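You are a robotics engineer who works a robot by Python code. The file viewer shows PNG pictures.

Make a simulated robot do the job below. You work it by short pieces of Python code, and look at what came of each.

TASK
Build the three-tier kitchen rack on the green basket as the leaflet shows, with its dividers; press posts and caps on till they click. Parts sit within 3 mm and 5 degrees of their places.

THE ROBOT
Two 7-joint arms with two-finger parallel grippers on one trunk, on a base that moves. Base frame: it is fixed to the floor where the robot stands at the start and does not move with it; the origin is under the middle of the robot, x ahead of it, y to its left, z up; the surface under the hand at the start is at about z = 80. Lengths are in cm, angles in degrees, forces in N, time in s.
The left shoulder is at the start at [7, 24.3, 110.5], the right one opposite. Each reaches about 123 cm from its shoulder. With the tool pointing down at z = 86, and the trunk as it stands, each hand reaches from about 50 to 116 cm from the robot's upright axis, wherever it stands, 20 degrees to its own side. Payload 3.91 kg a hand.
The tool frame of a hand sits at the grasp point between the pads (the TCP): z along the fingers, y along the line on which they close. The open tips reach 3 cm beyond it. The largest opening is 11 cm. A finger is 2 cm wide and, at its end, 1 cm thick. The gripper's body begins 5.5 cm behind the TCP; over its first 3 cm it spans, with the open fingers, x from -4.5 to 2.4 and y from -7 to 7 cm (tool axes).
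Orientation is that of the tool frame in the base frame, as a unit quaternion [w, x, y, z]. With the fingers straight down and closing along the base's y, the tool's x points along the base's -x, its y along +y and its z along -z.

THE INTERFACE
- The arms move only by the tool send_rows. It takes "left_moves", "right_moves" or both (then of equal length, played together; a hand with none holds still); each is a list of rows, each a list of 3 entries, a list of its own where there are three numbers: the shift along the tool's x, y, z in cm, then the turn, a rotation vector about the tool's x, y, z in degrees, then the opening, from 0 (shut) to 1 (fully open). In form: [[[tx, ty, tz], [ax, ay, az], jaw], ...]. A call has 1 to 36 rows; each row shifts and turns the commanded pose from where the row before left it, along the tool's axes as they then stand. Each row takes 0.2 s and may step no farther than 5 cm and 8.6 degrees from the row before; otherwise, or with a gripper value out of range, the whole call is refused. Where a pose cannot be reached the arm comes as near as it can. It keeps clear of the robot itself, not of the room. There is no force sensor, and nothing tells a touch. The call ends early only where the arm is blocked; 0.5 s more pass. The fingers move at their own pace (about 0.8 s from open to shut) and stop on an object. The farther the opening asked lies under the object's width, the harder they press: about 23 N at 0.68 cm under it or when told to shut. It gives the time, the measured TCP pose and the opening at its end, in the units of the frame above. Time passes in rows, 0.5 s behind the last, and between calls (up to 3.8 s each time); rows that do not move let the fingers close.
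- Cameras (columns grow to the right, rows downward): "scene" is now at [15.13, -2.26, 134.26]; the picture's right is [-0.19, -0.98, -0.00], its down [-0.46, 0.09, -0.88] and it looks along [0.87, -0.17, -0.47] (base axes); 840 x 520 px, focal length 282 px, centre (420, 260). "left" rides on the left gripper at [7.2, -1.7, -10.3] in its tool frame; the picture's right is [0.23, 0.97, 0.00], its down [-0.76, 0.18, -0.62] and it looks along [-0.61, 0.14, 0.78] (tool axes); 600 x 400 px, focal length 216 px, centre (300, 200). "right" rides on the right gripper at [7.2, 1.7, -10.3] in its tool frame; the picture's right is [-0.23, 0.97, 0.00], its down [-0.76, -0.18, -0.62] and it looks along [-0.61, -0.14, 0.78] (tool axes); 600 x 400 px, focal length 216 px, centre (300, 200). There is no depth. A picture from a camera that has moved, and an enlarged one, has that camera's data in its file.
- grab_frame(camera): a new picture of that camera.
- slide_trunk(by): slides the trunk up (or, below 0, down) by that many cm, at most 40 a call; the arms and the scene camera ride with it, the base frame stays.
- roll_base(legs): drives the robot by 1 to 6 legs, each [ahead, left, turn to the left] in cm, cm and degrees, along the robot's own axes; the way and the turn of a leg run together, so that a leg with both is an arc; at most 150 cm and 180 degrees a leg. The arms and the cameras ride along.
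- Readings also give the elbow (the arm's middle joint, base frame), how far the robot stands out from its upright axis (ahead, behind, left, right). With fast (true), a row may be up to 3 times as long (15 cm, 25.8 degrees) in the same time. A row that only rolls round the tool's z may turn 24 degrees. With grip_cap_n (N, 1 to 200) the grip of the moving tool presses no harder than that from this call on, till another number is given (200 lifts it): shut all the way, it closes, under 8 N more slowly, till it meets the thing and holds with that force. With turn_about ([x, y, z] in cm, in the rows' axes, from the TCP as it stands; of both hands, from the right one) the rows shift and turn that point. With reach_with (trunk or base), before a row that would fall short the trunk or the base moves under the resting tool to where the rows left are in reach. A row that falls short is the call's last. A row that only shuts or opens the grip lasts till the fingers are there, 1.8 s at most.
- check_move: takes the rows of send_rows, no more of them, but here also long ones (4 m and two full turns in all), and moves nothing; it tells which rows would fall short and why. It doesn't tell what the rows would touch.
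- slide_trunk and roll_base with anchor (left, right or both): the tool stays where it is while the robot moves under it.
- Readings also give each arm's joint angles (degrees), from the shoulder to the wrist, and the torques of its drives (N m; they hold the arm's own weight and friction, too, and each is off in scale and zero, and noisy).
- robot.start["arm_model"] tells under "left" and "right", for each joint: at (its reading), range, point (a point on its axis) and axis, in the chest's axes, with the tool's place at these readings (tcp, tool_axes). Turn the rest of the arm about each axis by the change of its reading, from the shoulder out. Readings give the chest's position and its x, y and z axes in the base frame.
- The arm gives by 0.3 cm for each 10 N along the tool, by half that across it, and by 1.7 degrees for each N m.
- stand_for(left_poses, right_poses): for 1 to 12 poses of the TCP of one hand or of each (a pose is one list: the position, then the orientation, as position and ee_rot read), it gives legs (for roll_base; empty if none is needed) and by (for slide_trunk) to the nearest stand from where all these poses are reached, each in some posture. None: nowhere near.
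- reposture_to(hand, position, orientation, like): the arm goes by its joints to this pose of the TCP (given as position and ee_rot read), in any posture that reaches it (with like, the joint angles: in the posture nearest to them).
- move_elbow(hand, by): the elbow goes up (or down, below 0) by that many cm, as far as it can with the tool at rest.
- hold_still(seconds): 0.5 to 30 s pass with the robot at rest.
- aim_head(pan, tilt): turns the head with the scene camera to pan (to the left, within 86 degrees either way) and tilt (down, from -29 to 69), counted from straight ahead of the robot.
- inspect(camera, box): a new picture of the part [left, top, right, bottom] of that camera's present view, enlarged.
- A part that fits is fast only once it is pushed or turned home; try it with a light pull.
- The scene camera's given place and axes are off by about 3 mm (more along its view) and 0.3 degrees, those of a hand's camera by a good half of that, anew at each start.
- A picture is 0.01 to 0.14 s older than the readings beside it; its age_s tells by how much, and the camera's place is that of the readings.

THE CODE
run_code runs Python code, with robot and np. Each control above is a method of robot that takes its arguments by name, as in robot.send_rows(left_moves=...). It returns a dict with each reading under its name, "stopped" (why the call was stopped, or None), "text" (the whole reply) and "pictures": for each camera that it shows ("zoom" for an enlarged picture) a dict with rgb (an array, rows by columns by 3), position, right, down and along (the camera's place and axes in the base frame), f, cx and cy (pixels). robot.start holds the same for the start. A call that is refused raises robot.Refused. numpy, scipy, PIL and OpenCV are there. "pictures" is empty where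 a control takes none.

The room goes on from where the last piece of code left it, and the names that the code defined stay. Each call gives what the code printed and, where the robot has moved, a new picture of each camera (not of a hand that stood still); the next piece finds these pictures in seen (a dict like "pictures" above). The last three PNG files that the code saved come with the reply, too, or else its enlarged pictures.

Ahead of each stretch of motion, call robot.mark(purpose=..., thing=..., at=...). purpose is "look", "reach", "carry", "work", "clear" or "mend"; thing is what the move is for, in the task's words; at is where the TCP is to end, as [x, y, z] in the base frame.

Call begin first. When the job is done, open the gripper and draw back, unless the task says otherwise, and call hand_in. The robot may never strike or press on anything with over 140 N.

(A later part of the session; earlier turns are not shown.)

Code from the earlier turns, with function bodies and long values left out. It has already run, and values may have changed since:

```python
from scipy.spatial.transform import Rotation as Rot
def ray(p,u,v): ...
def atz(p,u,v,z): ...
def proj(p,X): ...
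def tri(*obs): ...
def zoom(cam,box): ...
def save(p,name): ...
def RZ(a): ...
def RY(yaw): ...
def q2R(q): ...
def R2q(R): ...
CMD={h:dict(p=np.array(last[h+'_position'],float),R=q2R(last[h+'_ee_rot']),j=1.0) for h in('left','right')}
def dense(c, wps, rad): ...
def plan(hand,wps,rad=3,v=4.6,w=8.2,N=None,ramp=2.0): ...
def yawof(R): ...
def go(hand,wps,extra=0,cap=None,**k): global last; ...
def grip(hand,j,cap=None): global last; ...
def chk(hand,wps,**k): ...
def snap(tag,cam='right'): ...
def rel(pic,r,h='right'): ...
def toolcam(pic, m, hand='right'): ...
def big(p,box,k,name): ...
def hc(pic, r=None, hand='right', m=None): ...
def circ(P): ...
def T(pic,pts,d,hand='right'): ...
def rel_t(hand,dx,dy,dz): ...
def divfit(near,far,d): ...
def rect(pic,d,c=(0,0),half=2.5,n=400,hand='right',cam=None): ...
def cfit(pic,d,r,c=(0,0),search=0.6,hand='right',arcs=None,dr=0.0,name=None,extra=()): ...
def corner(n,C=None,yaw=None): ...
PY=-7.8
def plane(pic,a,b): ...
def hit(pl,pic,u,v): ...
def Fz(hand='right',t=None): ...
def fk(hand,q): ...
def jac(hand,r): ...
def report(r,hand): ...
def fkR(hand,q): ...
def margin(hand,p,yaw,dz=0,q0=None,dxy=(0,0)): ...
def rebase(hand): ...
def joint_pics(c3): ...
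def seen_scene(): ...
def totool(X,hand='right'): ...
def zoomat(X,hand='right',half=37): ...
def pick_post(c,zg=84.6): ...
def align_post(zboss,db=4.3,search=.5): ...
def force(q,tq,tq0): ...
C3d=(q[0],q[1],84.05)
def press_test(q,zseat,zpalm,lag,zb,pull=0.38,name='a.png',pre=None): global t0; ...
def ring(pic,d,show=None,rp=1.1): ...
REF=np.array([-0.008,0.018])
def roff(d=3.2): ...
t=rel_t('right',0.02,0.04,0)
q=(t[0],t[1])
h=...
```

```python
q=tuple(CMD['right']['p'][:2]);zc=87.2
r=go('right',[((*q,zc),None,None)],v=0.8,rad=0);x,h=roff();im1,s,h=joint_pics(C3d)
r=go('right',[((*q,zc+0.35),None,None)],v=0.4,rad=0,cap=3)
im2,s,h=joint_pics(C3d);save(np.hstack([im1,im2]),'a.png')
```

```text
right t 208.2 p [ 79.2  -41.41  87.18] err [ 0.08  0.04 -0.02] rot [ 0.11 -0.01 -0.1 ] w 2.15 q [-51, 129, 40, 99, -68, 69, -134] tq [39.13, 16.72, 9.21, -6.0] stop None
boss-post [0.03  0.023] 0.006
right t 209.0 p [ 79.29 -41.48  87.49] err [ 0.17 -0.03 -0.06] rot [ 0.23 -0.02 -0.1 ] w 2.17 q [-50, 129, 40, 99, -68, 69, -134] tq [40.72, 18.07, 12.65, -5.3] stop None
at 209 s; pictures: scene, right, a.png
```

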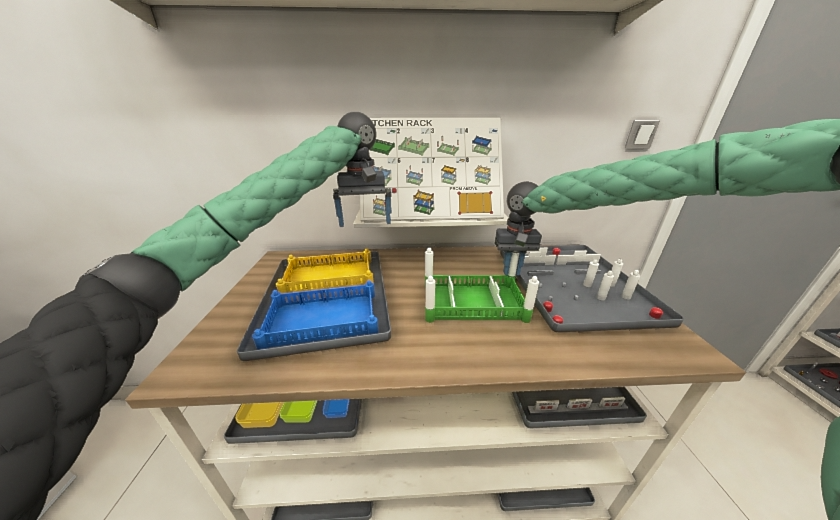

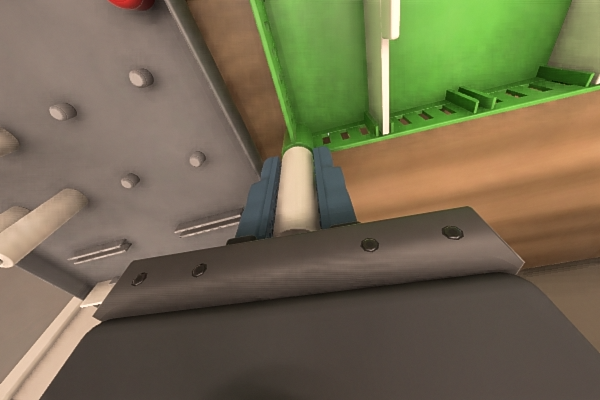

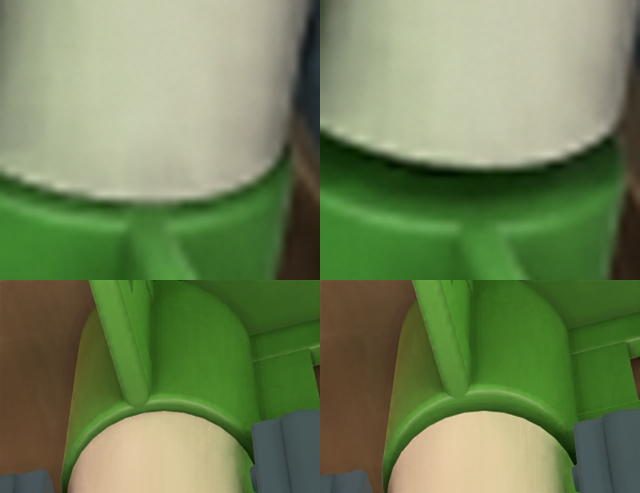

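```python
r=go('right',[((*q,89.9),None,None)],v=1.3,rad=0,cap=200)
r=go('right',[((*q,87.3),None,None),((*q,84.65),None,None)],v=0.7,rad=0);print(Fz())
last=robot.send_rows(right_moves=[[[0,0,1.25],[0,0,0],0]]);CMD['right']['p']=CMD['right']['p']-[0,0,1.25];report(last,'right');print(Fz())
x,h=roff();im1,s,h=joint_pics(C3d);save(im1,'a.png')
```

```text
right t 210.2 p [ 79.14 -41.42  89.68] err [ 0.02  0.03 -0.22] rot [ 0.24  0.09 -0.1 ] w 2.15 q [-49, 129, 40, 99, -68, 72, -134] tq [39.32, 18.06, 12.73, -6.46] stop None
right t 212.4 p [ 79.13 -41.44  87.05] err [0.01 0.01 2.4 ] rot [-0.15 -0.33 -0.22] w 2.15 q [-52, 130, 40, 98, -68, 69, -134] tq [-1.21, 14.38, -11.64, 2.51] stop None
57.1
right t 213.2 p [ 79.55 -41.31  87.19] err [0.43 0.14 3.79] rot [-0.05 -0.46  0.01] w 2.15 q [-51, 130, 39, 99, -68, 69, -134] tq [34.98, 17.9, 6.53, -3.77] stop stopped in row 1 (right hand): the arm was blocked; the commanded pose is now the measured one
  !! stopped in row 1 (right hand): the arm was blocked; the commanded pose is now the measured one
6.9
boss-post [ 0.039 -0.026] 0.006
at 213 s; pictures: scene, right, a.png
```

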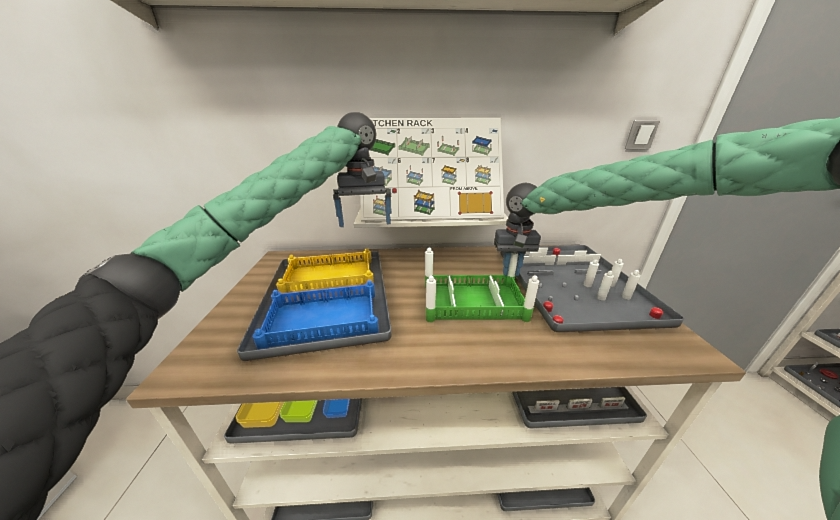

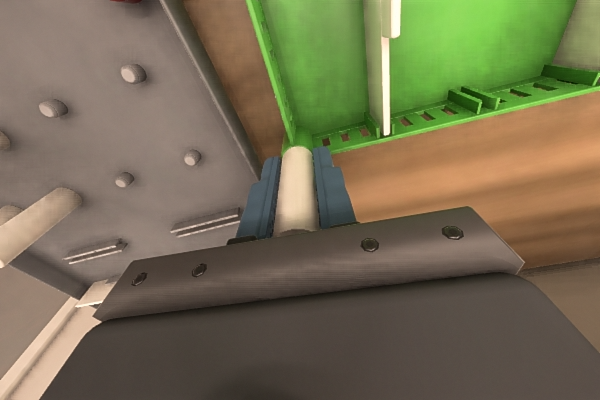

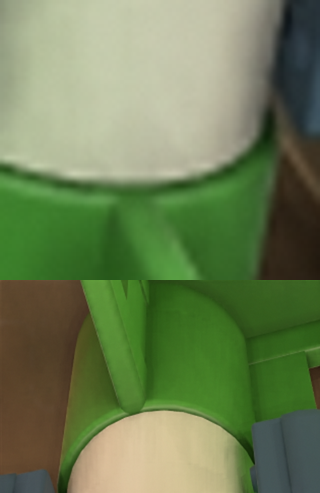

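```python
CMD['right']['p']=np.array([q[0]+0.03,q[1],87.0]);CMD['right']['R']=Rot.from_rotvec(np.radians([-0.05,-0.4,0])).as_matrix()@CMD['right']['R']
q=tuple(CMD['right']['p'][:2])
r=go('right',[((*q,87.5),None,None)],v=0.4,rad=0,cap=3)
im2,s,h=joint_pics(C3d);save(np.hstack([im1,im2]),'a.png')
```

```text
right t 214.2 p [ 79.31 -41.33  87.53] err [0.16 0.12 0.03] rot [ 0.11 -0.07  0.01] w 2.19 q [-50, 130, 39, 99, -68, 69, -134] tq [40.91, 18.22, 12.06, -6.1] stop None
at 214 s; pictures: scene, a.png
```

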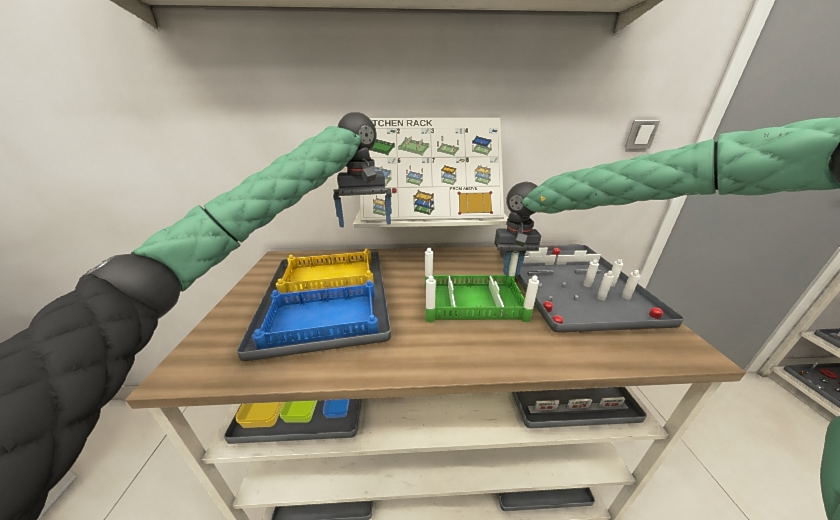

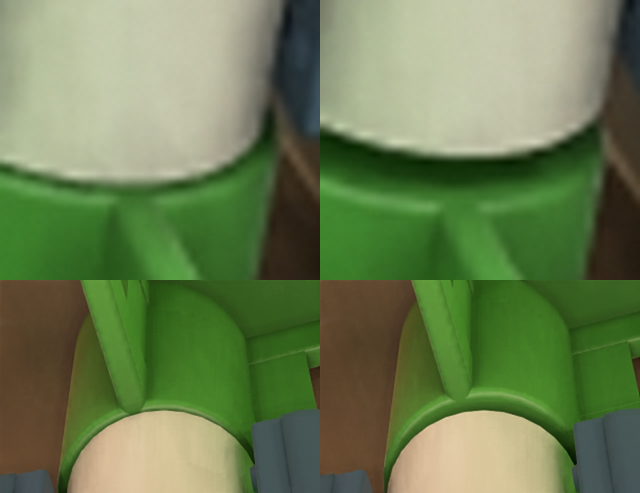

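```python
r=go('right',[((*q,87.2),None,None)],v=0.4,rad=0)
FRc=np.array(q)
robot.mark(purpose='clear',thing='post',at=[*q,97])
r=grip('right',0.32)
q=(69.2,-15.05)
robot.mark(purpose='mend',thing='post',at=[*q,87.4])
r=go('right',[((*FRc,97.2),None,.36),((*q,97.0),-12.3,.38),((*q,96.0),None,.38)],rad=[1.0,1.0])
H1=zoom('right',[245,95,345,195])
c,rr,_=cfit(H1,4.65,1.1,dr=0.03,name='a.png',search=.8);print(c,rr)
```

```text
right t 214.8 p [ 79.49 -41.38  87.23] err [0.34 0.07 0.03] rot [ 0.11 -0.07  0.01] w 2.19 q [-50, 130, 39, 99, -68, 69, -134] tq [40.3, 19.21, 10.92, -6.29] stop None
right t 215.4 p [ 79.24 -41.41  87.09] err [ 0.09  0.04 -0.11] rot [0.13 0.05 0.01] w 3.59 q [-50, 130, 39, 99, -68, 69, -134] tq [40.29, 18.53, 10.02, -6.43] stop None
right t 218.4 p [ 69.51 -14.96  96.01] err [0.31 0.09 0.01] rot [0.28 0.43 0.01] w 4.17 q [-46, 144, 50, 113, -61, 68, -108] tq [39.95, 9.83, 10.99, -8.32] stop None
[ 0.5  -0.09] 1.1
at 218 s; pictures: scene, right, a.png
```

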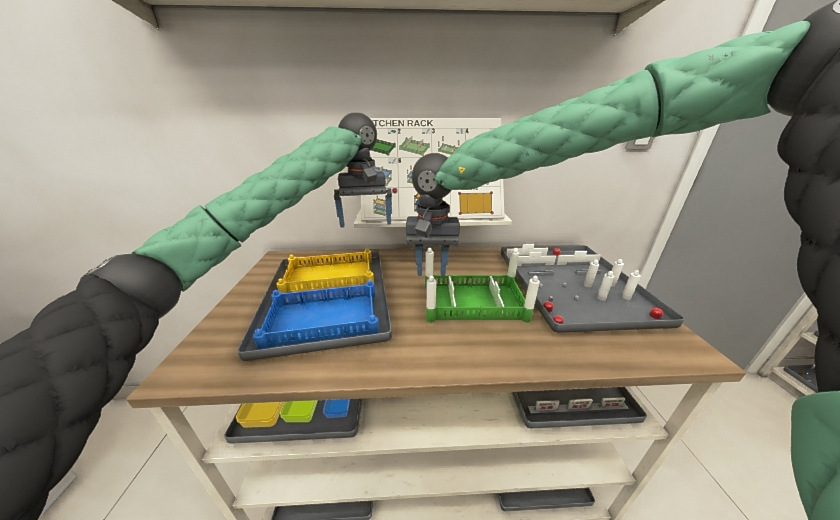

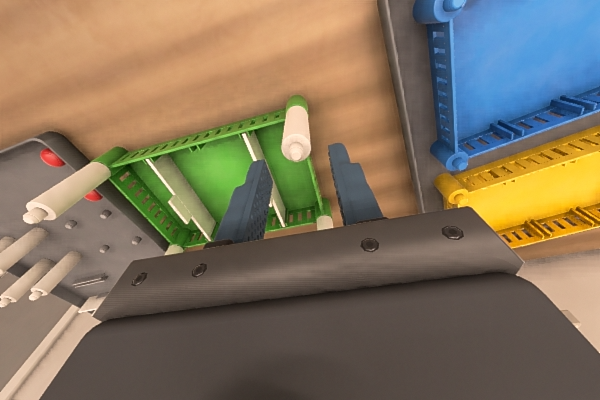

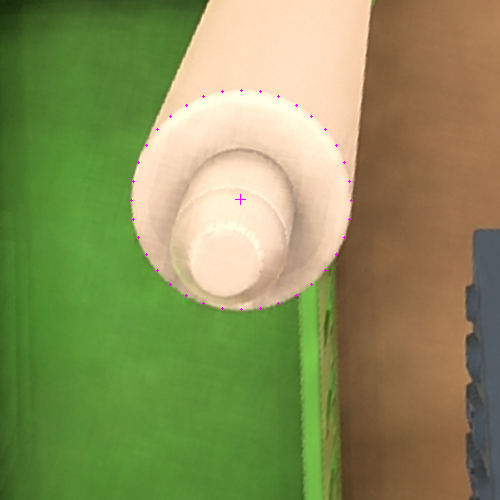

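```python
CMD['right']['p']=CMD['right']['p']+[0.2,0.07,0];CMD['right']['R']=Rot.from_rotvec(np.radians([0.2,0.25,0])).as_matrix()@CMD['right']['R']
t=rel_t('right',c[0]-0.05,c[1],0);q=(t[0],t[1]);C3d=(q[0],q[1],84.05)
r=go('right',[((*q,93.5),-12.3,.3),((*q,87.6),None,.25)],v=3,rad=1)
r=grip('right',0,cap=3)
im1,s,h=joint_pics(C3d)
r=go('right',[((*q,87.98),None,None)],v=0.4,rad=0)
im2,s,h=joint_pics(C3d)
save(np.hstack([im1,im2]),'a.png')
```

```text
right t 220.0 p [ 68.96 -15.08  87.57] err [ 0.02 -0.11 -0.03] rot [ 0.01  0.11 -0.22] w 2.94 q [-51, 145, 46, 116, -67, 62, -105] tq [42.23, 8.02, 10.52, -8.23] stop None
right t 221.2 p [ 69.05 -15.    87.74] err [ 0.11 -0.03  0.14] rot [-0.35 -0.08 -0.22] w 2.17 q [-51, 145, 46, 116, -67, 62, -105] tq [41.34, 8.2, 9.31, -6.6] stop None
right t 222.0 p [ 69.06 -15.05  88.07] err [ 0.12 -0.08  0.09] rot [-0.37 -0.19 -0.1 ] w 2.17 q [-50, 145, 46, 116, -67, 62, -105] tq [41.56, 7.32, 10.69, -6.02] stop None
at 222 s; pictures: scene, right, a.png
```

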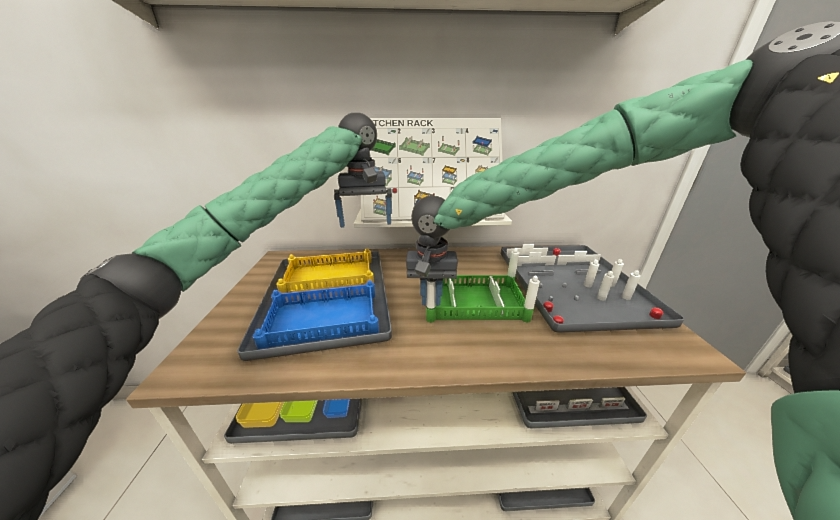

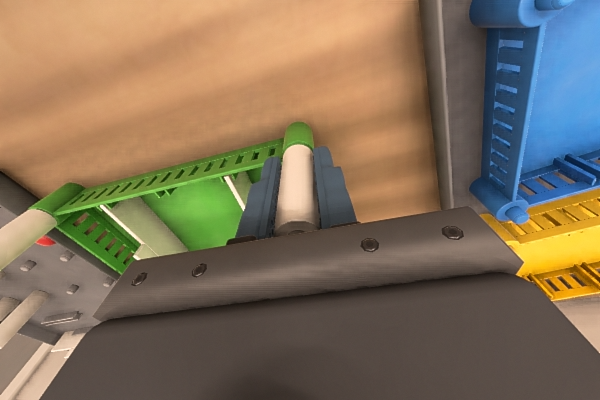

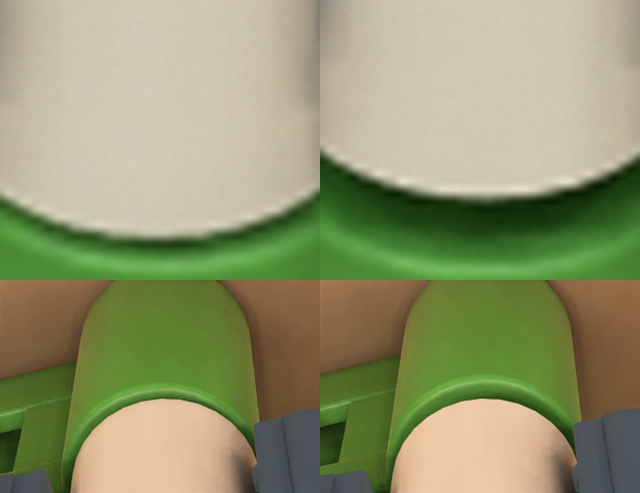

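```python
r=go('right',[((*q,90.8),None,None)],v=1.5,rad=0,cap=200)
zc=press_test(q,87.75,87.2,2.65,84.05)
```

```text
right t 223.1 p [ 68.93 -14.83  90.84] err [-0.01  0.14  0.04] rot [-0.25 -0.2  -0.1 ] w 2.16 q [-49, 145, 48, 115, -65, 64, -106] tq [40.75, 9.62, 9.98, -7.06] stop None
right t 224.6 p [ 69.02 -14.95  87.81] err [ 0.08  0.02 -0.09] rot [-0.35 -0.08  0.01] w 2.16 q [-50, 146, 46, 116, -67, 62, -105] tq [41.33, 8.3, 9.32, -5.97] stop None
right t 226.5 p [ 68.97 -14.95  87.16] err [0.03 0.02 2.61] rot [-0.28 -0.43 -0.1 ] w 2.16 q [-52, 146, 46, 115, -68, 61, -105] tq [0.34, 14.69, -11.96, 2.31] stop None
F 66.1
right t 228.2 p [ 68.96 -14.93  87.26] err [0.02 0.04 0.1 ] rot [-0.01 -0.11  0.01] w 2.16 q [-51, 145, 46, 116, -68, 61, -105] tq [43.03, 9.92, 7.94, -4.78] stop None
right t 228.9 p [ 68.99 -15.17  87.66] err [ 0.05 -0.2   0.12] rot [0.   0.   0.01] w 2.19 q [-51, 145, 46, 116, -67, 61, -105] tq [41.68, 10.06, 9.13, -6.63] stop None
at 229 s; pictures: scene, right, a.png
```

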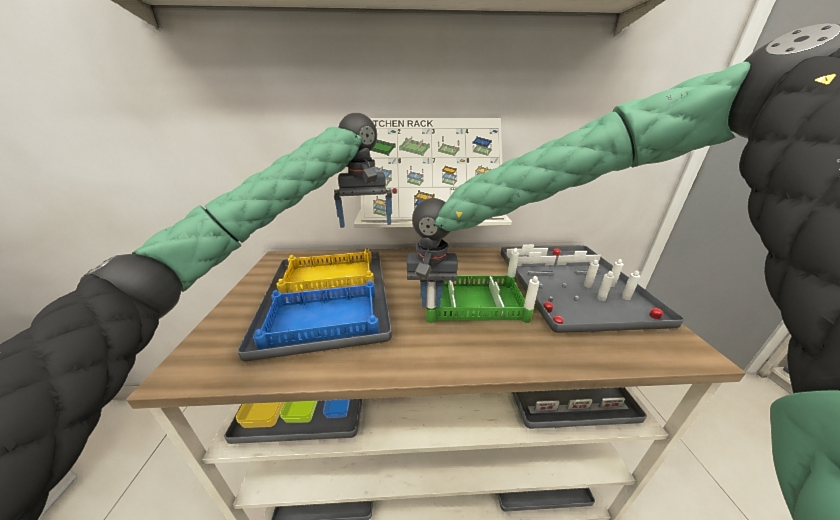

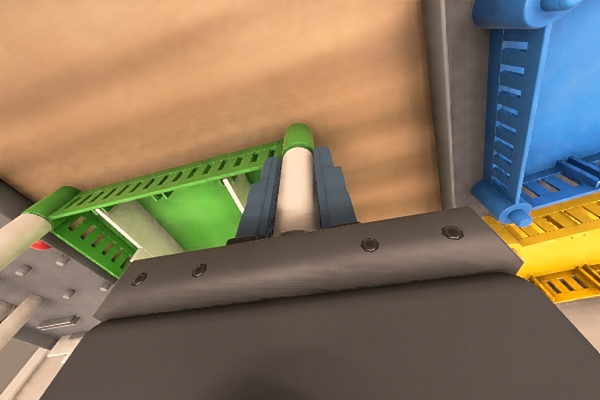

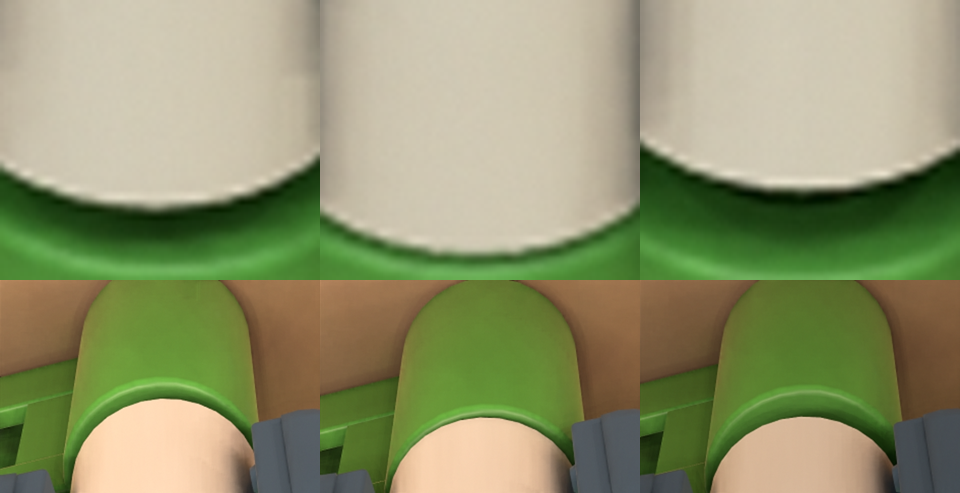

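```python
r=go('right',[((*q,89.8),None,None)],v=1.5,rad=0,cap=200)
r=go('right',[((*q,87.3),None,None),((*q,84.5),None,None)],v=0.7,rad=0);t0=41.6;print(Fz())
for z in (84.36,84.24):
    r=go('right',[((*q,z),None,None)],v=0.4,rad=0,extra=1);print(Fz())
    if last['stopped']: break
x,h=roff();im1,s,h=joint_pics(C3d);save(im1,'a.png')
```

```text
right t 230.0 p [ 68.99 -15.13  89.93] err [ 0.05 -0.16  0.13] rot [ 0.11 -0.01 -0.1 ] w 2.15 q [-49, 145, 47, 115, -66, 63, -106] tq [40.46, 10.56, 7.93, -6.4] stop None
right t 232.2 p [ 68.95 -14.94  87.19] err [0.01 0.03 2.69] rot [-0.15 -0.33  0.01] w 2.15 q [-51, 146, 46, 115, -68, 61, -105] tq [0.49, 14.42, -11.47, 3.28] stop None
66.4
right t 233.3 p [ 69.3  -14.83  87.06] err [0.36 0.14 2.7 ] rot [-0.15 -0.33  0.01] w 2.15 q [-51, 146, 46, 115, -68, 61, -105] tq [38.98, 7.55, 6.8, -4.07] stop stopped in row 3 (right hand): the arm was blocked; the commanded pose is now the measured one
  !! stopped in row 3 (right hand): the arm was blocked; the commanded pose is now the measured one
clock: 233.3
left_position: [86.63, -1.03, 102.41]
left_ee_rot: [-0.001, -0.001, 1.0, 0.002]
left_gripper_width: 11.0
left_joint angles: [86.9, 16.6, -62.4, 79.5, 81.1, -115.5, 60.2]
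left_joint torques: [54.88, -1.62, 18.77, 3.46, 0.15, 0.0, 0.35]
left_elbow: [59.77, 36.38, 101.49]
right_position: [69.3, -14.83, 87.06]
right_ee_rot: [0.003, 0.107, 0.994, -0.001]
right_gripper_width: 2.15
right_joint angles: [-50.7, 145.7, 45.7, 115.4, -67.5, 60.9, -104.8]
right_joint torques: [38.98, 7.55, 6.8, -4.07, -0.09, 0.4, -0.54]
right_elbow: [44.32, -52.42, 129.98]
right joints allow a turn about the tool's z of: [270.0, -70.0]
trunk travel left (down, up): [-47.2, 46.8]
robot x, y, heading: [-0.11, -0.38, -0.1]
stands out: [93.1, 27.0, 46.1, 62.3]
chest position: [1.19, -0.15, 102.54]
chest axes: [[0.9999, 0.0006, -0.0112], [-0.0006, 1.0, 0.0013], [0.0112, -0.0013, 0.9999]]
head pan, tilt: [-10.9, 27.4]
stopped in row 3 (right hand): the arm was blocked; the commanded pose is now the measured one
4.2
boss-post [ 0.03  -0.017] 0.005
at 233 s; pictures: scene, right, a.png
```

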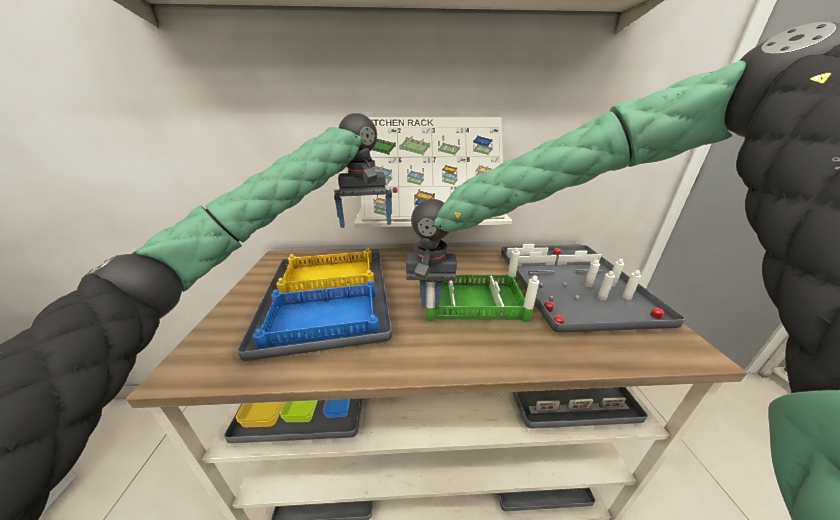

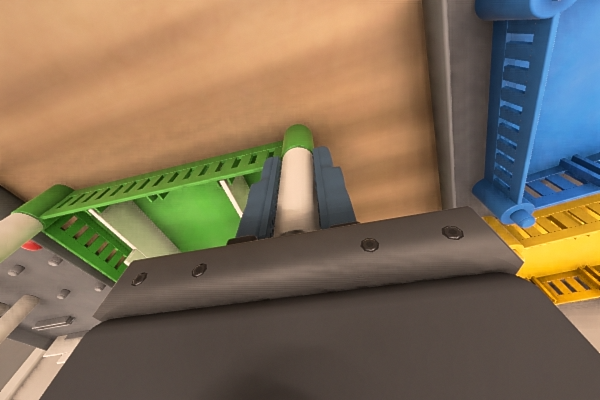

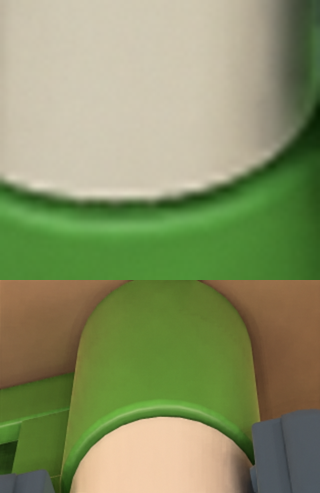

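```python
CMD['right']['p']=np.array([q[0]+0.05,q[1]+0.05,87.0]);CMD['right']['R']=Rot.from_rotvec(np.radians([-0.15,-0.33,0])).as_matrix()@CMD['right']['R']
q=tuple(CMD['right']['p'][:2])
r=go('right',[((*q,87.5),None,None)],v=0.4,rad=0,cap=3)
im2,s,h=joint_pics(C3d);save(np.hstack([im1,im2]),'a.png')
save(zoom('scene',[490,235,650,335]),'b.png')
save(zoom('right',[0,180,150,280]),'c.png')
```

```text
right t 234.1 p [ 68.97 -14.97  87.61] err [-0.02 -0.05  0.11] rot [ 0.11 -0.01  0.01] w 2.16 q [-53, 144, 49, 116, -70, 64, -104] tq [41.59, 9.46, 9.31, -6.24] stop None
at 234 s; pictures: scene, right, a.png, b.png, c.png
```

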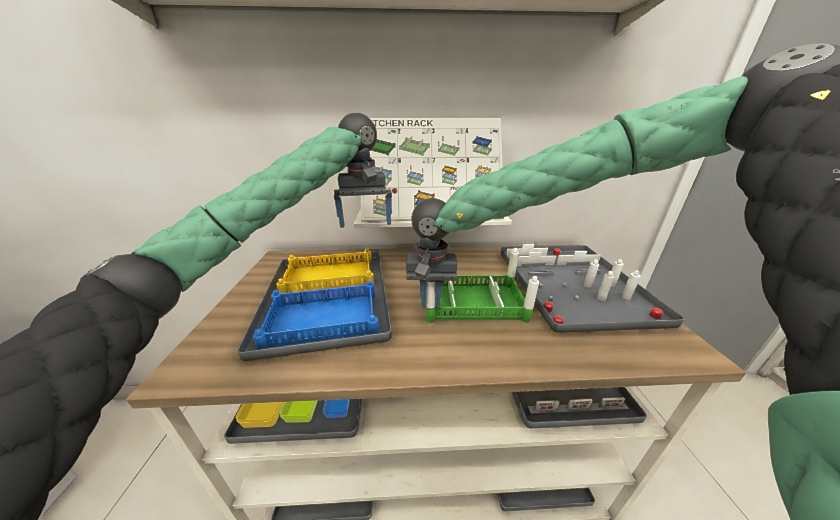

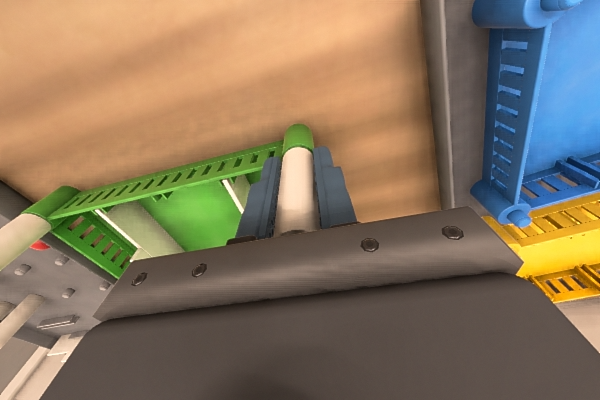

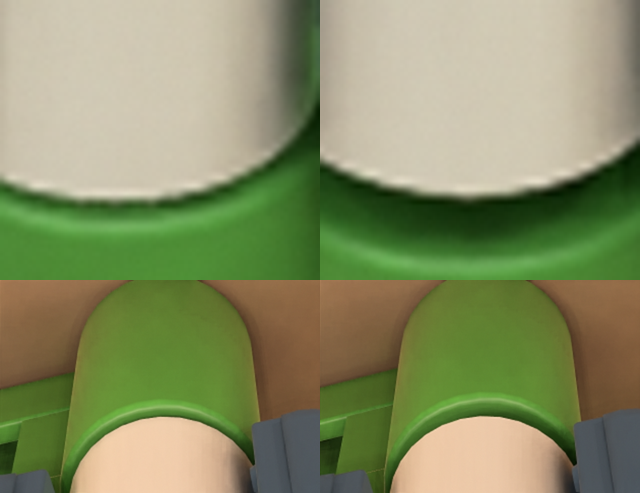

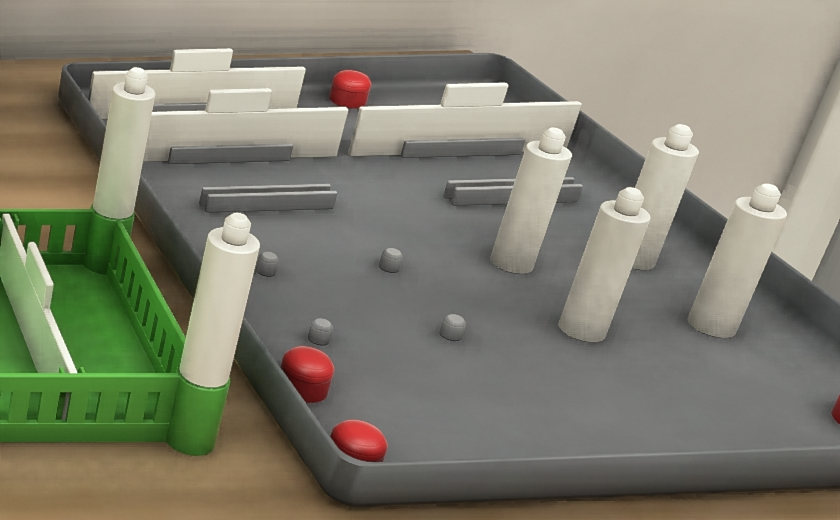

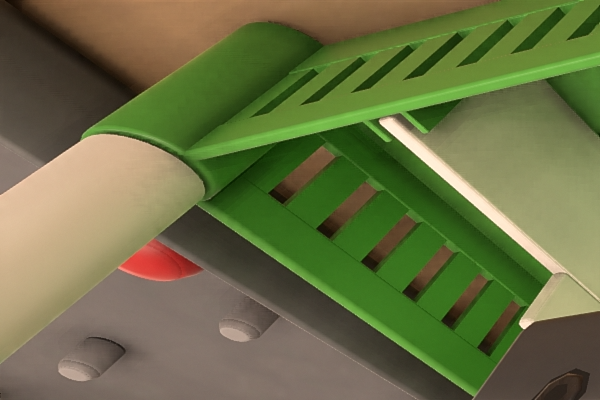

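```python
robot.mark(purpose='mend',thing='post',at=[*q,87.2])
r=go('right',[((*q,103.5),None,None)],rad=0,cap=200,extra=3)
r=go('right',[((*q,90.3),-12.3,None)],rad=0)
off=align_post(84.0,db=3.25)
```

```text
right t 236.0 p [ 69.05 -14.87 103.47] err [ 0.06  0.05 -0.03] rot [ 0.11 -0.01  0.01] w 2.15 q [-44, 143, 55, 111, -58, 76, -109] tq [39.84, 11.1, 9.72, -7.89] stop None
right t 237.4 p [ 69.19 -15.02  90.32] err [ 0.2  -0.1   0.02] rot [-0.1   0.13 -0.1 ] w 2.15 q [-51, 143, 50, 115, -67, 66, -105] tq [41.48, 9.88, 10.93, -7.41] stop None
[ 0.1  -0.01] [0.06 0.09] [-0.04  0.1 ]
at 237 s; pictures: scene, right, a.png, b.png
```

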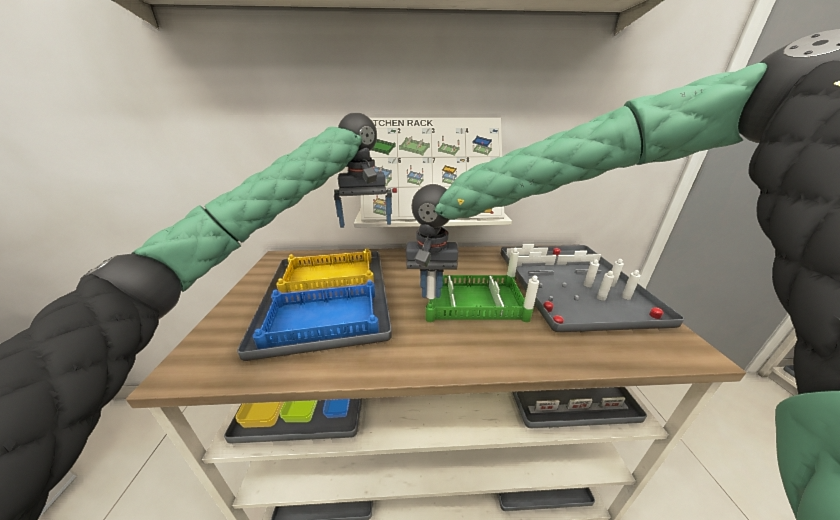

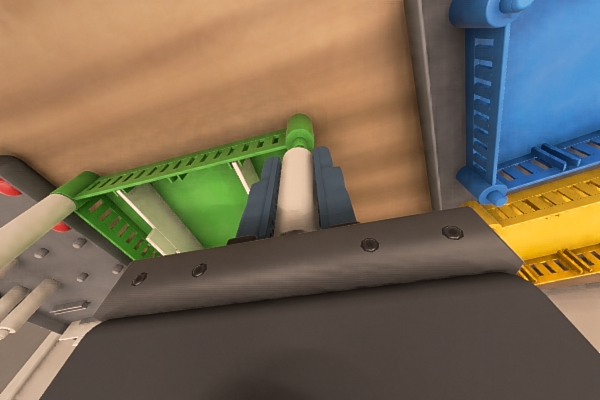

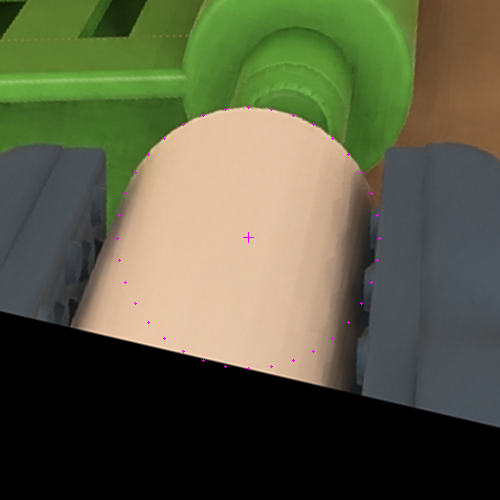

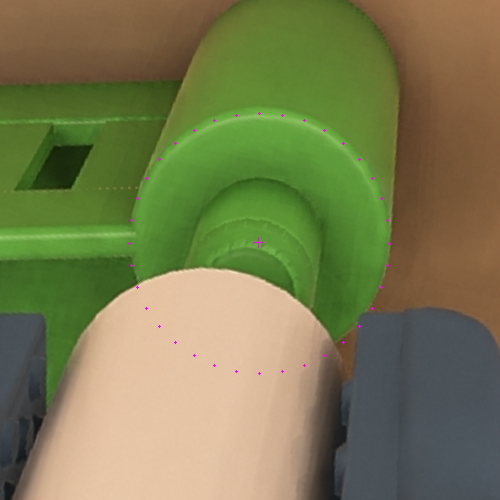

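```python
t=rel_t('right',-0.02,0.06,0);q=(t[0],t[1])
zc=press_test(q,87.25,87.2,2.5,84.05,pre=[((*q,89.5),None,None)])
```

```text
right t 238.8 p [ 69.08 -14.91  87.55] err [ 0.06 -0.04  0.15] rot [-0.1   0.13 -0.1 ] w 2.15 q [-53, 144, 49, 116, -69, 64, -104] tq [43.38, 8.82, 10.88, -4.7] stop None
right t 240.6 p [ 68.98 -14.89  87.08] err [-0.04 -0.02  2.38] rot [-0.28 -0.43  0.01] w 2.15 q [-54, 144, 49, 115, -70, 64, -104] tq [3.04, 14.11, -11.14, 2.19] stop None
F 65.1
right t 242.2 p [ 68.99 -14.93  87.1 ] err [-0.03 -0.06  0.02] rot [ 0.   -0.    0.01] w 2.15 q [-53, 144, 49, 116, -69, 63, -104] tq [41.05, 8.0, 10.69, -3.88] stop None
right t 243.1 p [ 69.02 -14.87  87.62] err [-0.   -0.    0.16] rot [ 0.11 -0.01  0.01] w 2.2 q [-53, 144, 49, 116, -69, 64, -104] tq [41.68, 8.96, 10.12, -5.01] stop None
at 243 s; pictures: scene, right, a.png
```

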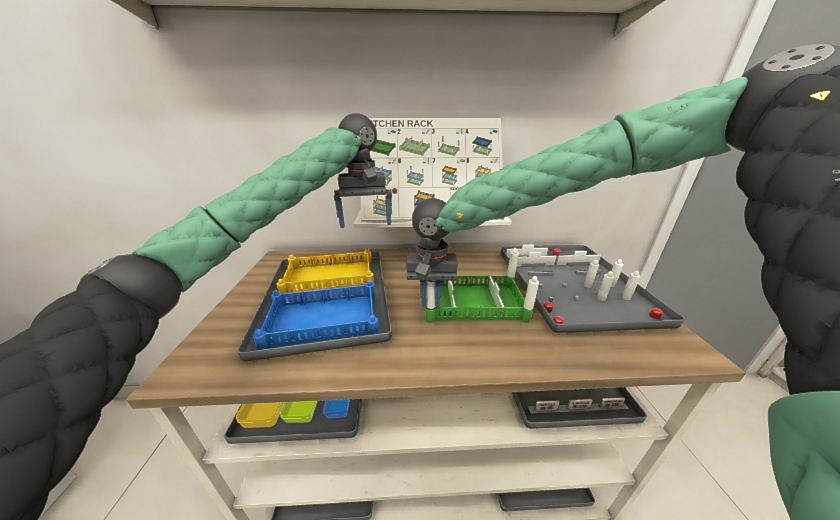

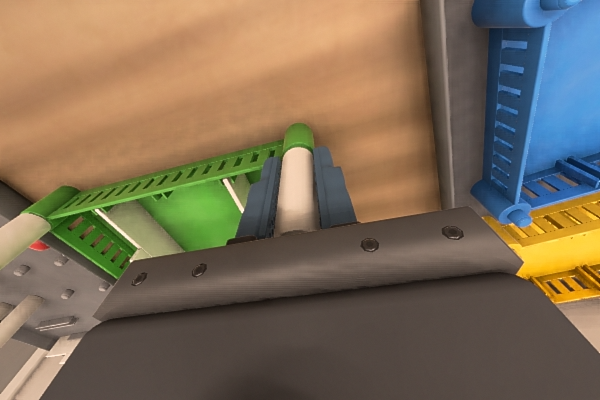

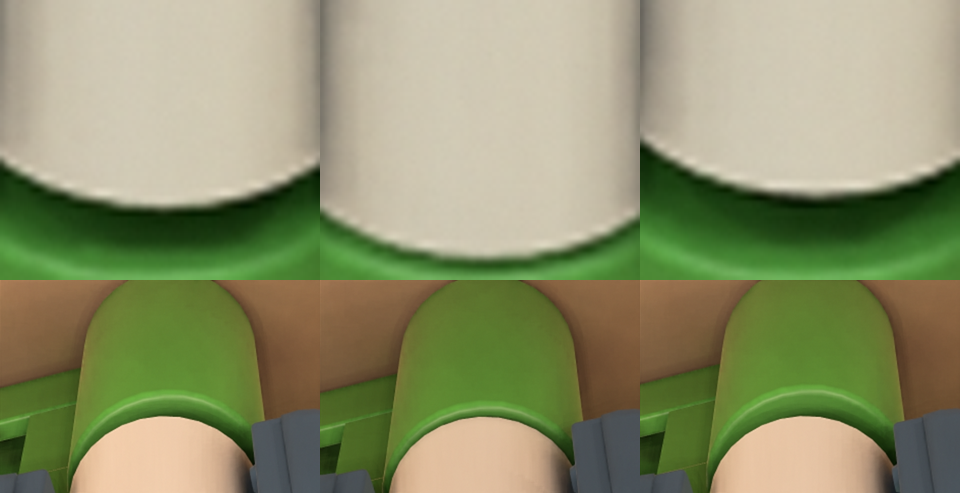

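```python
NLc=np.array(q)
s1=(70.25,-49.0)
robot.mark(purpose='mend',thing='post',at=[*s1,83.9])
r=go('right',[((*q,91.6),None,None),((71.5,-36,91.6),-9,None),((*s1,91.0),PY,None),((*s1,86.6),None,None)],rad=[2,4,2],cap=200)
H4=zoom('right',[260,95,335,175])
a=cfit(H4,3.25,1.1,arcs=[(-65,65)],search=.4,name='a.png')[0];b=cfit(H4,6.3,0.5,arcs=[(-95,95)],search=.5,dr=.05,name='b.png');print(a,b[:2])
```

```text
right t 246.1 p [ 70.27 -49.17  86.64] err [ 0.02 -0.17  0.04] rot [-0.11  0.12 -0.22] w 2.14 q [-45, 115, 39, 108, -77, 76, -139] tq [31.28, 23.87, 12.83, -3.79] stop None
[ 0.1  -0.01] (array([-0.05,  0.06]), np.float64(0.51))
at 246 s; pictures: scene, right, a.png, b.png
```

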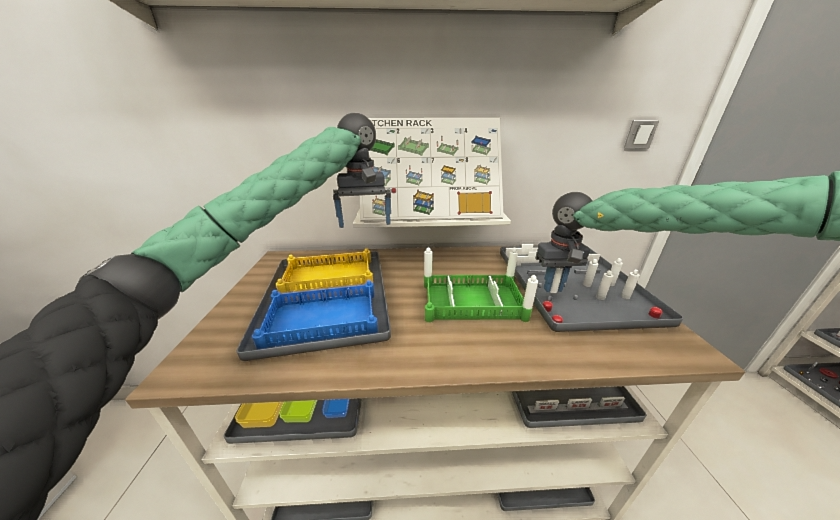

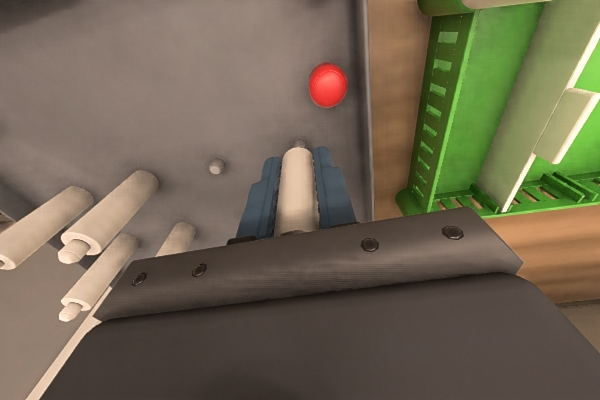

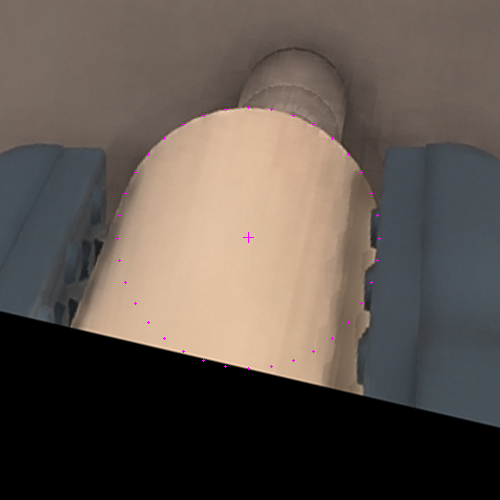

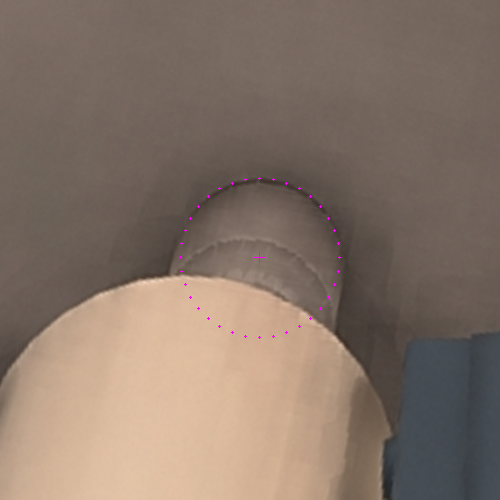

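```python
t=rel_t('right',-0.15,0.07,0);s1=(t[0],t[1])
r=go('right',[((*s1,85.6),None,None),((*s1,83.7),None,None)],v=0.9,rad=0)
r=grip('right',0.3)
q=(79.2,-41.4)
robot.mark(purpose='mend',thing='post',at=[*q,88.4])
r=go('right',[((*s1,96.8),None,.36),((*q,96.8),-12.3,.38),((*q,96.0),None,.38)],rad=[2.0,0.5])
H1=zoom('right',[245,95,345,195])
c,rr,_=cfit(H1,4.65,1.1,dr=0.03,name='a.png',search=.8);print(c,rr)
```

```text
right t 247.6 p [ 70.38 -48.9   83.76] err [-0.03  0.05  0.06] rot [-0.21  0.24 -0.22] w 2.14 q [-48, 115, 39, 108, -78, 74, -138] tq [35.04, 23.44, 12.83, -2.74] stop None
right t 248.4 p [ 70.39 -48.84  83.77] err [-0.02  0.11  0.07] rot [-0.24 -0.21 -0.11] w 3.33 q [-48, 115, 39, 108, -79, 73, -138] tq [33.24, 22.25, 13.15, -2.54] stop None
right t 250.5 p [ 79.27 -41.35  96.  ] err [0.07 0.05 0.  ] rot [ 0.11 -0.01  0.01] w 4.12 q [-48, 128, 45, 98, -67, 78, -134] tq [39.41, 18.68, 12.42, -6.34] stop None
[-0.01 -0.01] 1.11
at 250 s; pictures: scene, right, a.png
```

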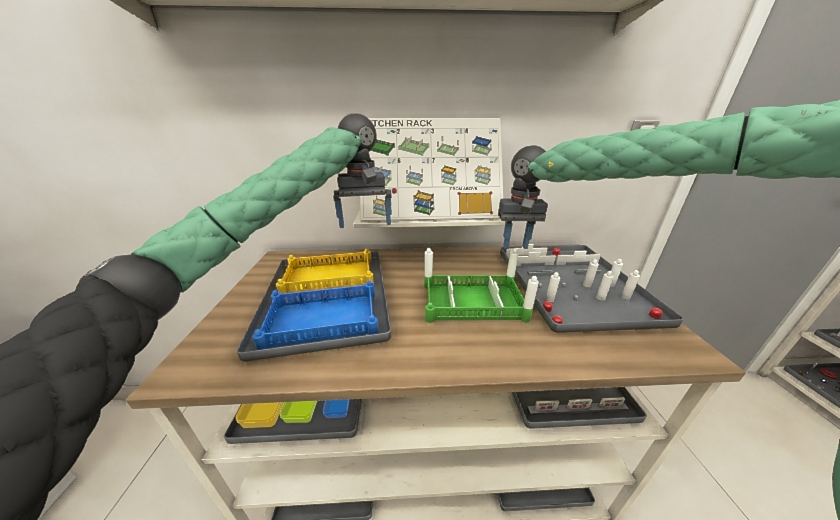

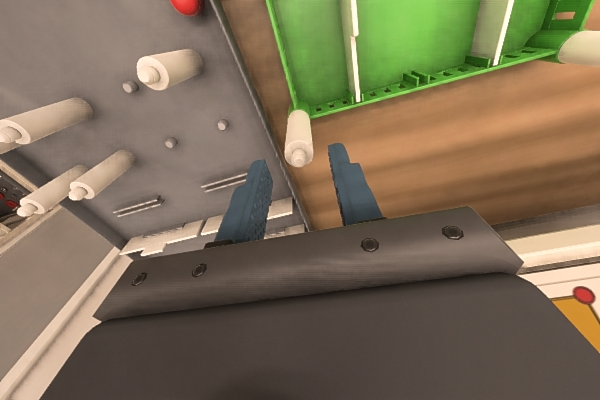

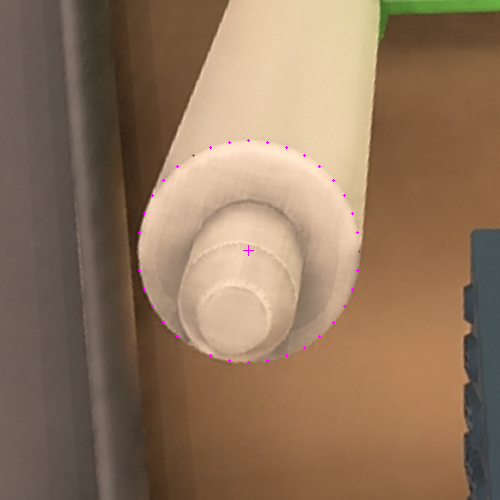

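```python
t=rel_t('right',c[0],c[1],0);q=(t[0],t[1]);FRc=np.array(q)
r=go('right',[((*q,92),None,.3),((*q,88.3),None,.27)],v=3)
r=grip('right',0,cap=200)
robot.mark(purpose='mend',thing='post',at=[*NLc,87.2])
r=go('right',[((*q,92.0),None,None),((*NLc,91.8),None,None),((*NLc,91.2),None,None)],rad=[1.2,0.3])
off=align_post(84.0,db=4.35)
```

```text
right t 251.9 p [ 79.51 -41.43  88.21] err [ 0.3  -0.02 -0.09] rot [-0.08  0.35  0.01] w 3.06 q [-52, 128, 43, 99, -70, 72, -133] tq [41.19, 17.18, 11.98, -5.12] stop None
right t 252.4 p [ 79.39 -41.33  88.3 ] err [0.18 0.08 0.  ] rot [0.04 0.34 0.01] w 2.15 q [-52, 128, 43, 99, -70, 72, -133] tq [40.15, 16.73, 11.12, -5.73] stop None
right t 254.7 p [ 69.1  -15.    91.22] err [ 0.08 -0.13  0.02] rot [0.04 0.34 0.01] w 2.14 q [-50, 143, 50, 115, -66, 66, -106] tq [41.51, 7.66, 10.26, -5.95] stop None
[ 0.05 -0.01] [0.15 0.06] [0.1  0.08]
at 255 s; pictures: scene, right, a.png, b.png
```

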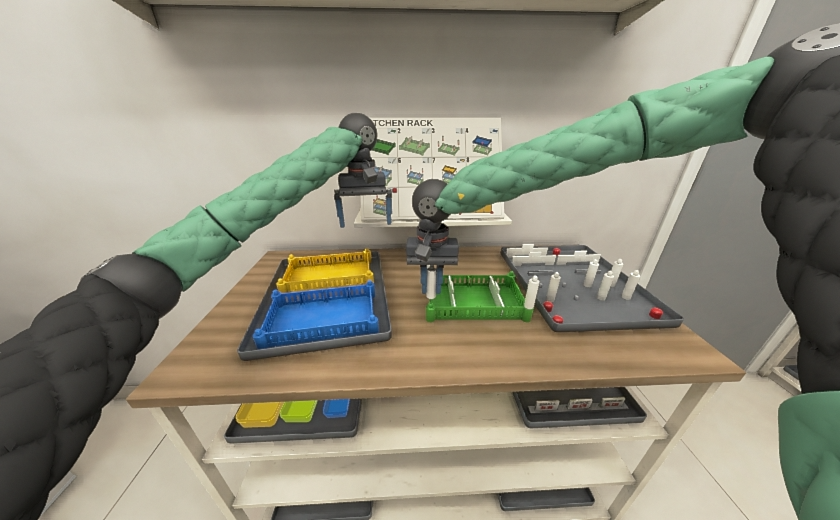

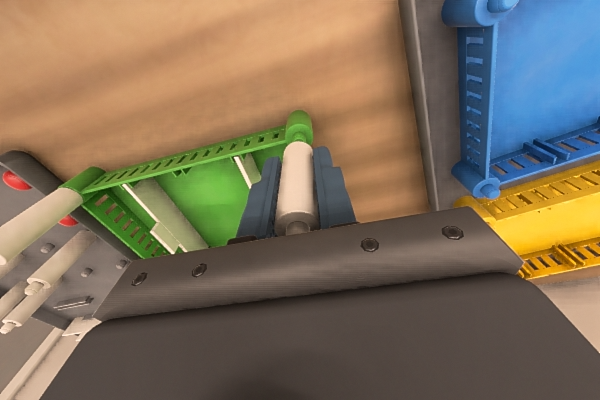

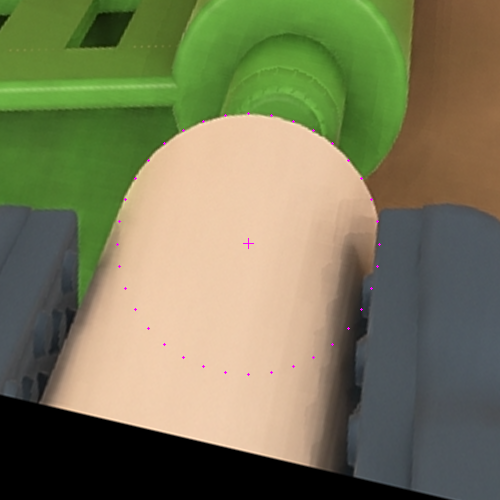

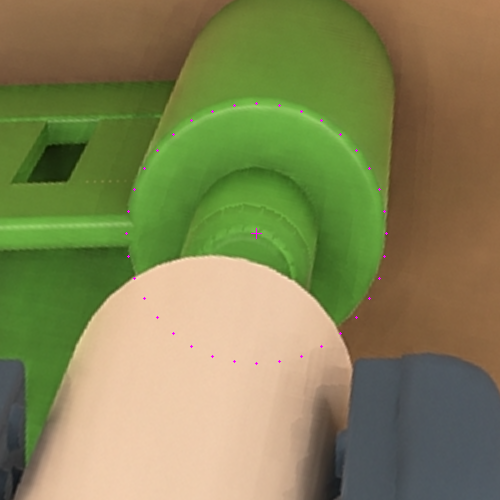

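```python
t=rel_t('right',0.08,0.06,0);q=(t[0],t[1])
zc=press_test(q,88.3,87.15,2.5,84.05,pre=[((*q,90.4),None,None)])
```

```text
right t 256.2 p [ 69.18 -14.84  88.53] err [ 0.22 -0.05  0.08] rot [0.04 0.34 0.01] w 2.14 q [-52, 144, 49, 115, -68, 64, -105] tq [42.15, 8.48, 9.72, -6.49] stop None
right t 258.3 p [ 69.09 -14.89  87.15] err [ 0.13 -0.1   2.5 ] rot [ 0.22 -0.14  0.13] w 2.15 q [-53, 144, 48, 115, -69, 63, -104] tq [0.68, 15.43, -10.58, 4.94] stop None
F 66.8
right t 259.9 p [ 69.11 -14.87  87.19] err [ 0.15 -0.08  0.04] rot [ 0.23 -0.02  0.13] w 2.15 q [-52, 144, 48, 116, -69, 63, -104] tq [42.56, 7.57, 10.61, -7.17] stop None
right t 260.8 p [ 68.95 -14.83  87.43] err [-0.01 -0.04 -0.1 ] rot [0.16 0.44 0.25] w 2.18 q [-53, 144, 49, 115, -69, 64, -104] tq [44.21, 8.61, 12.01, -6.24] stop None
at 261 s; pictures: scene, right, a.png
```

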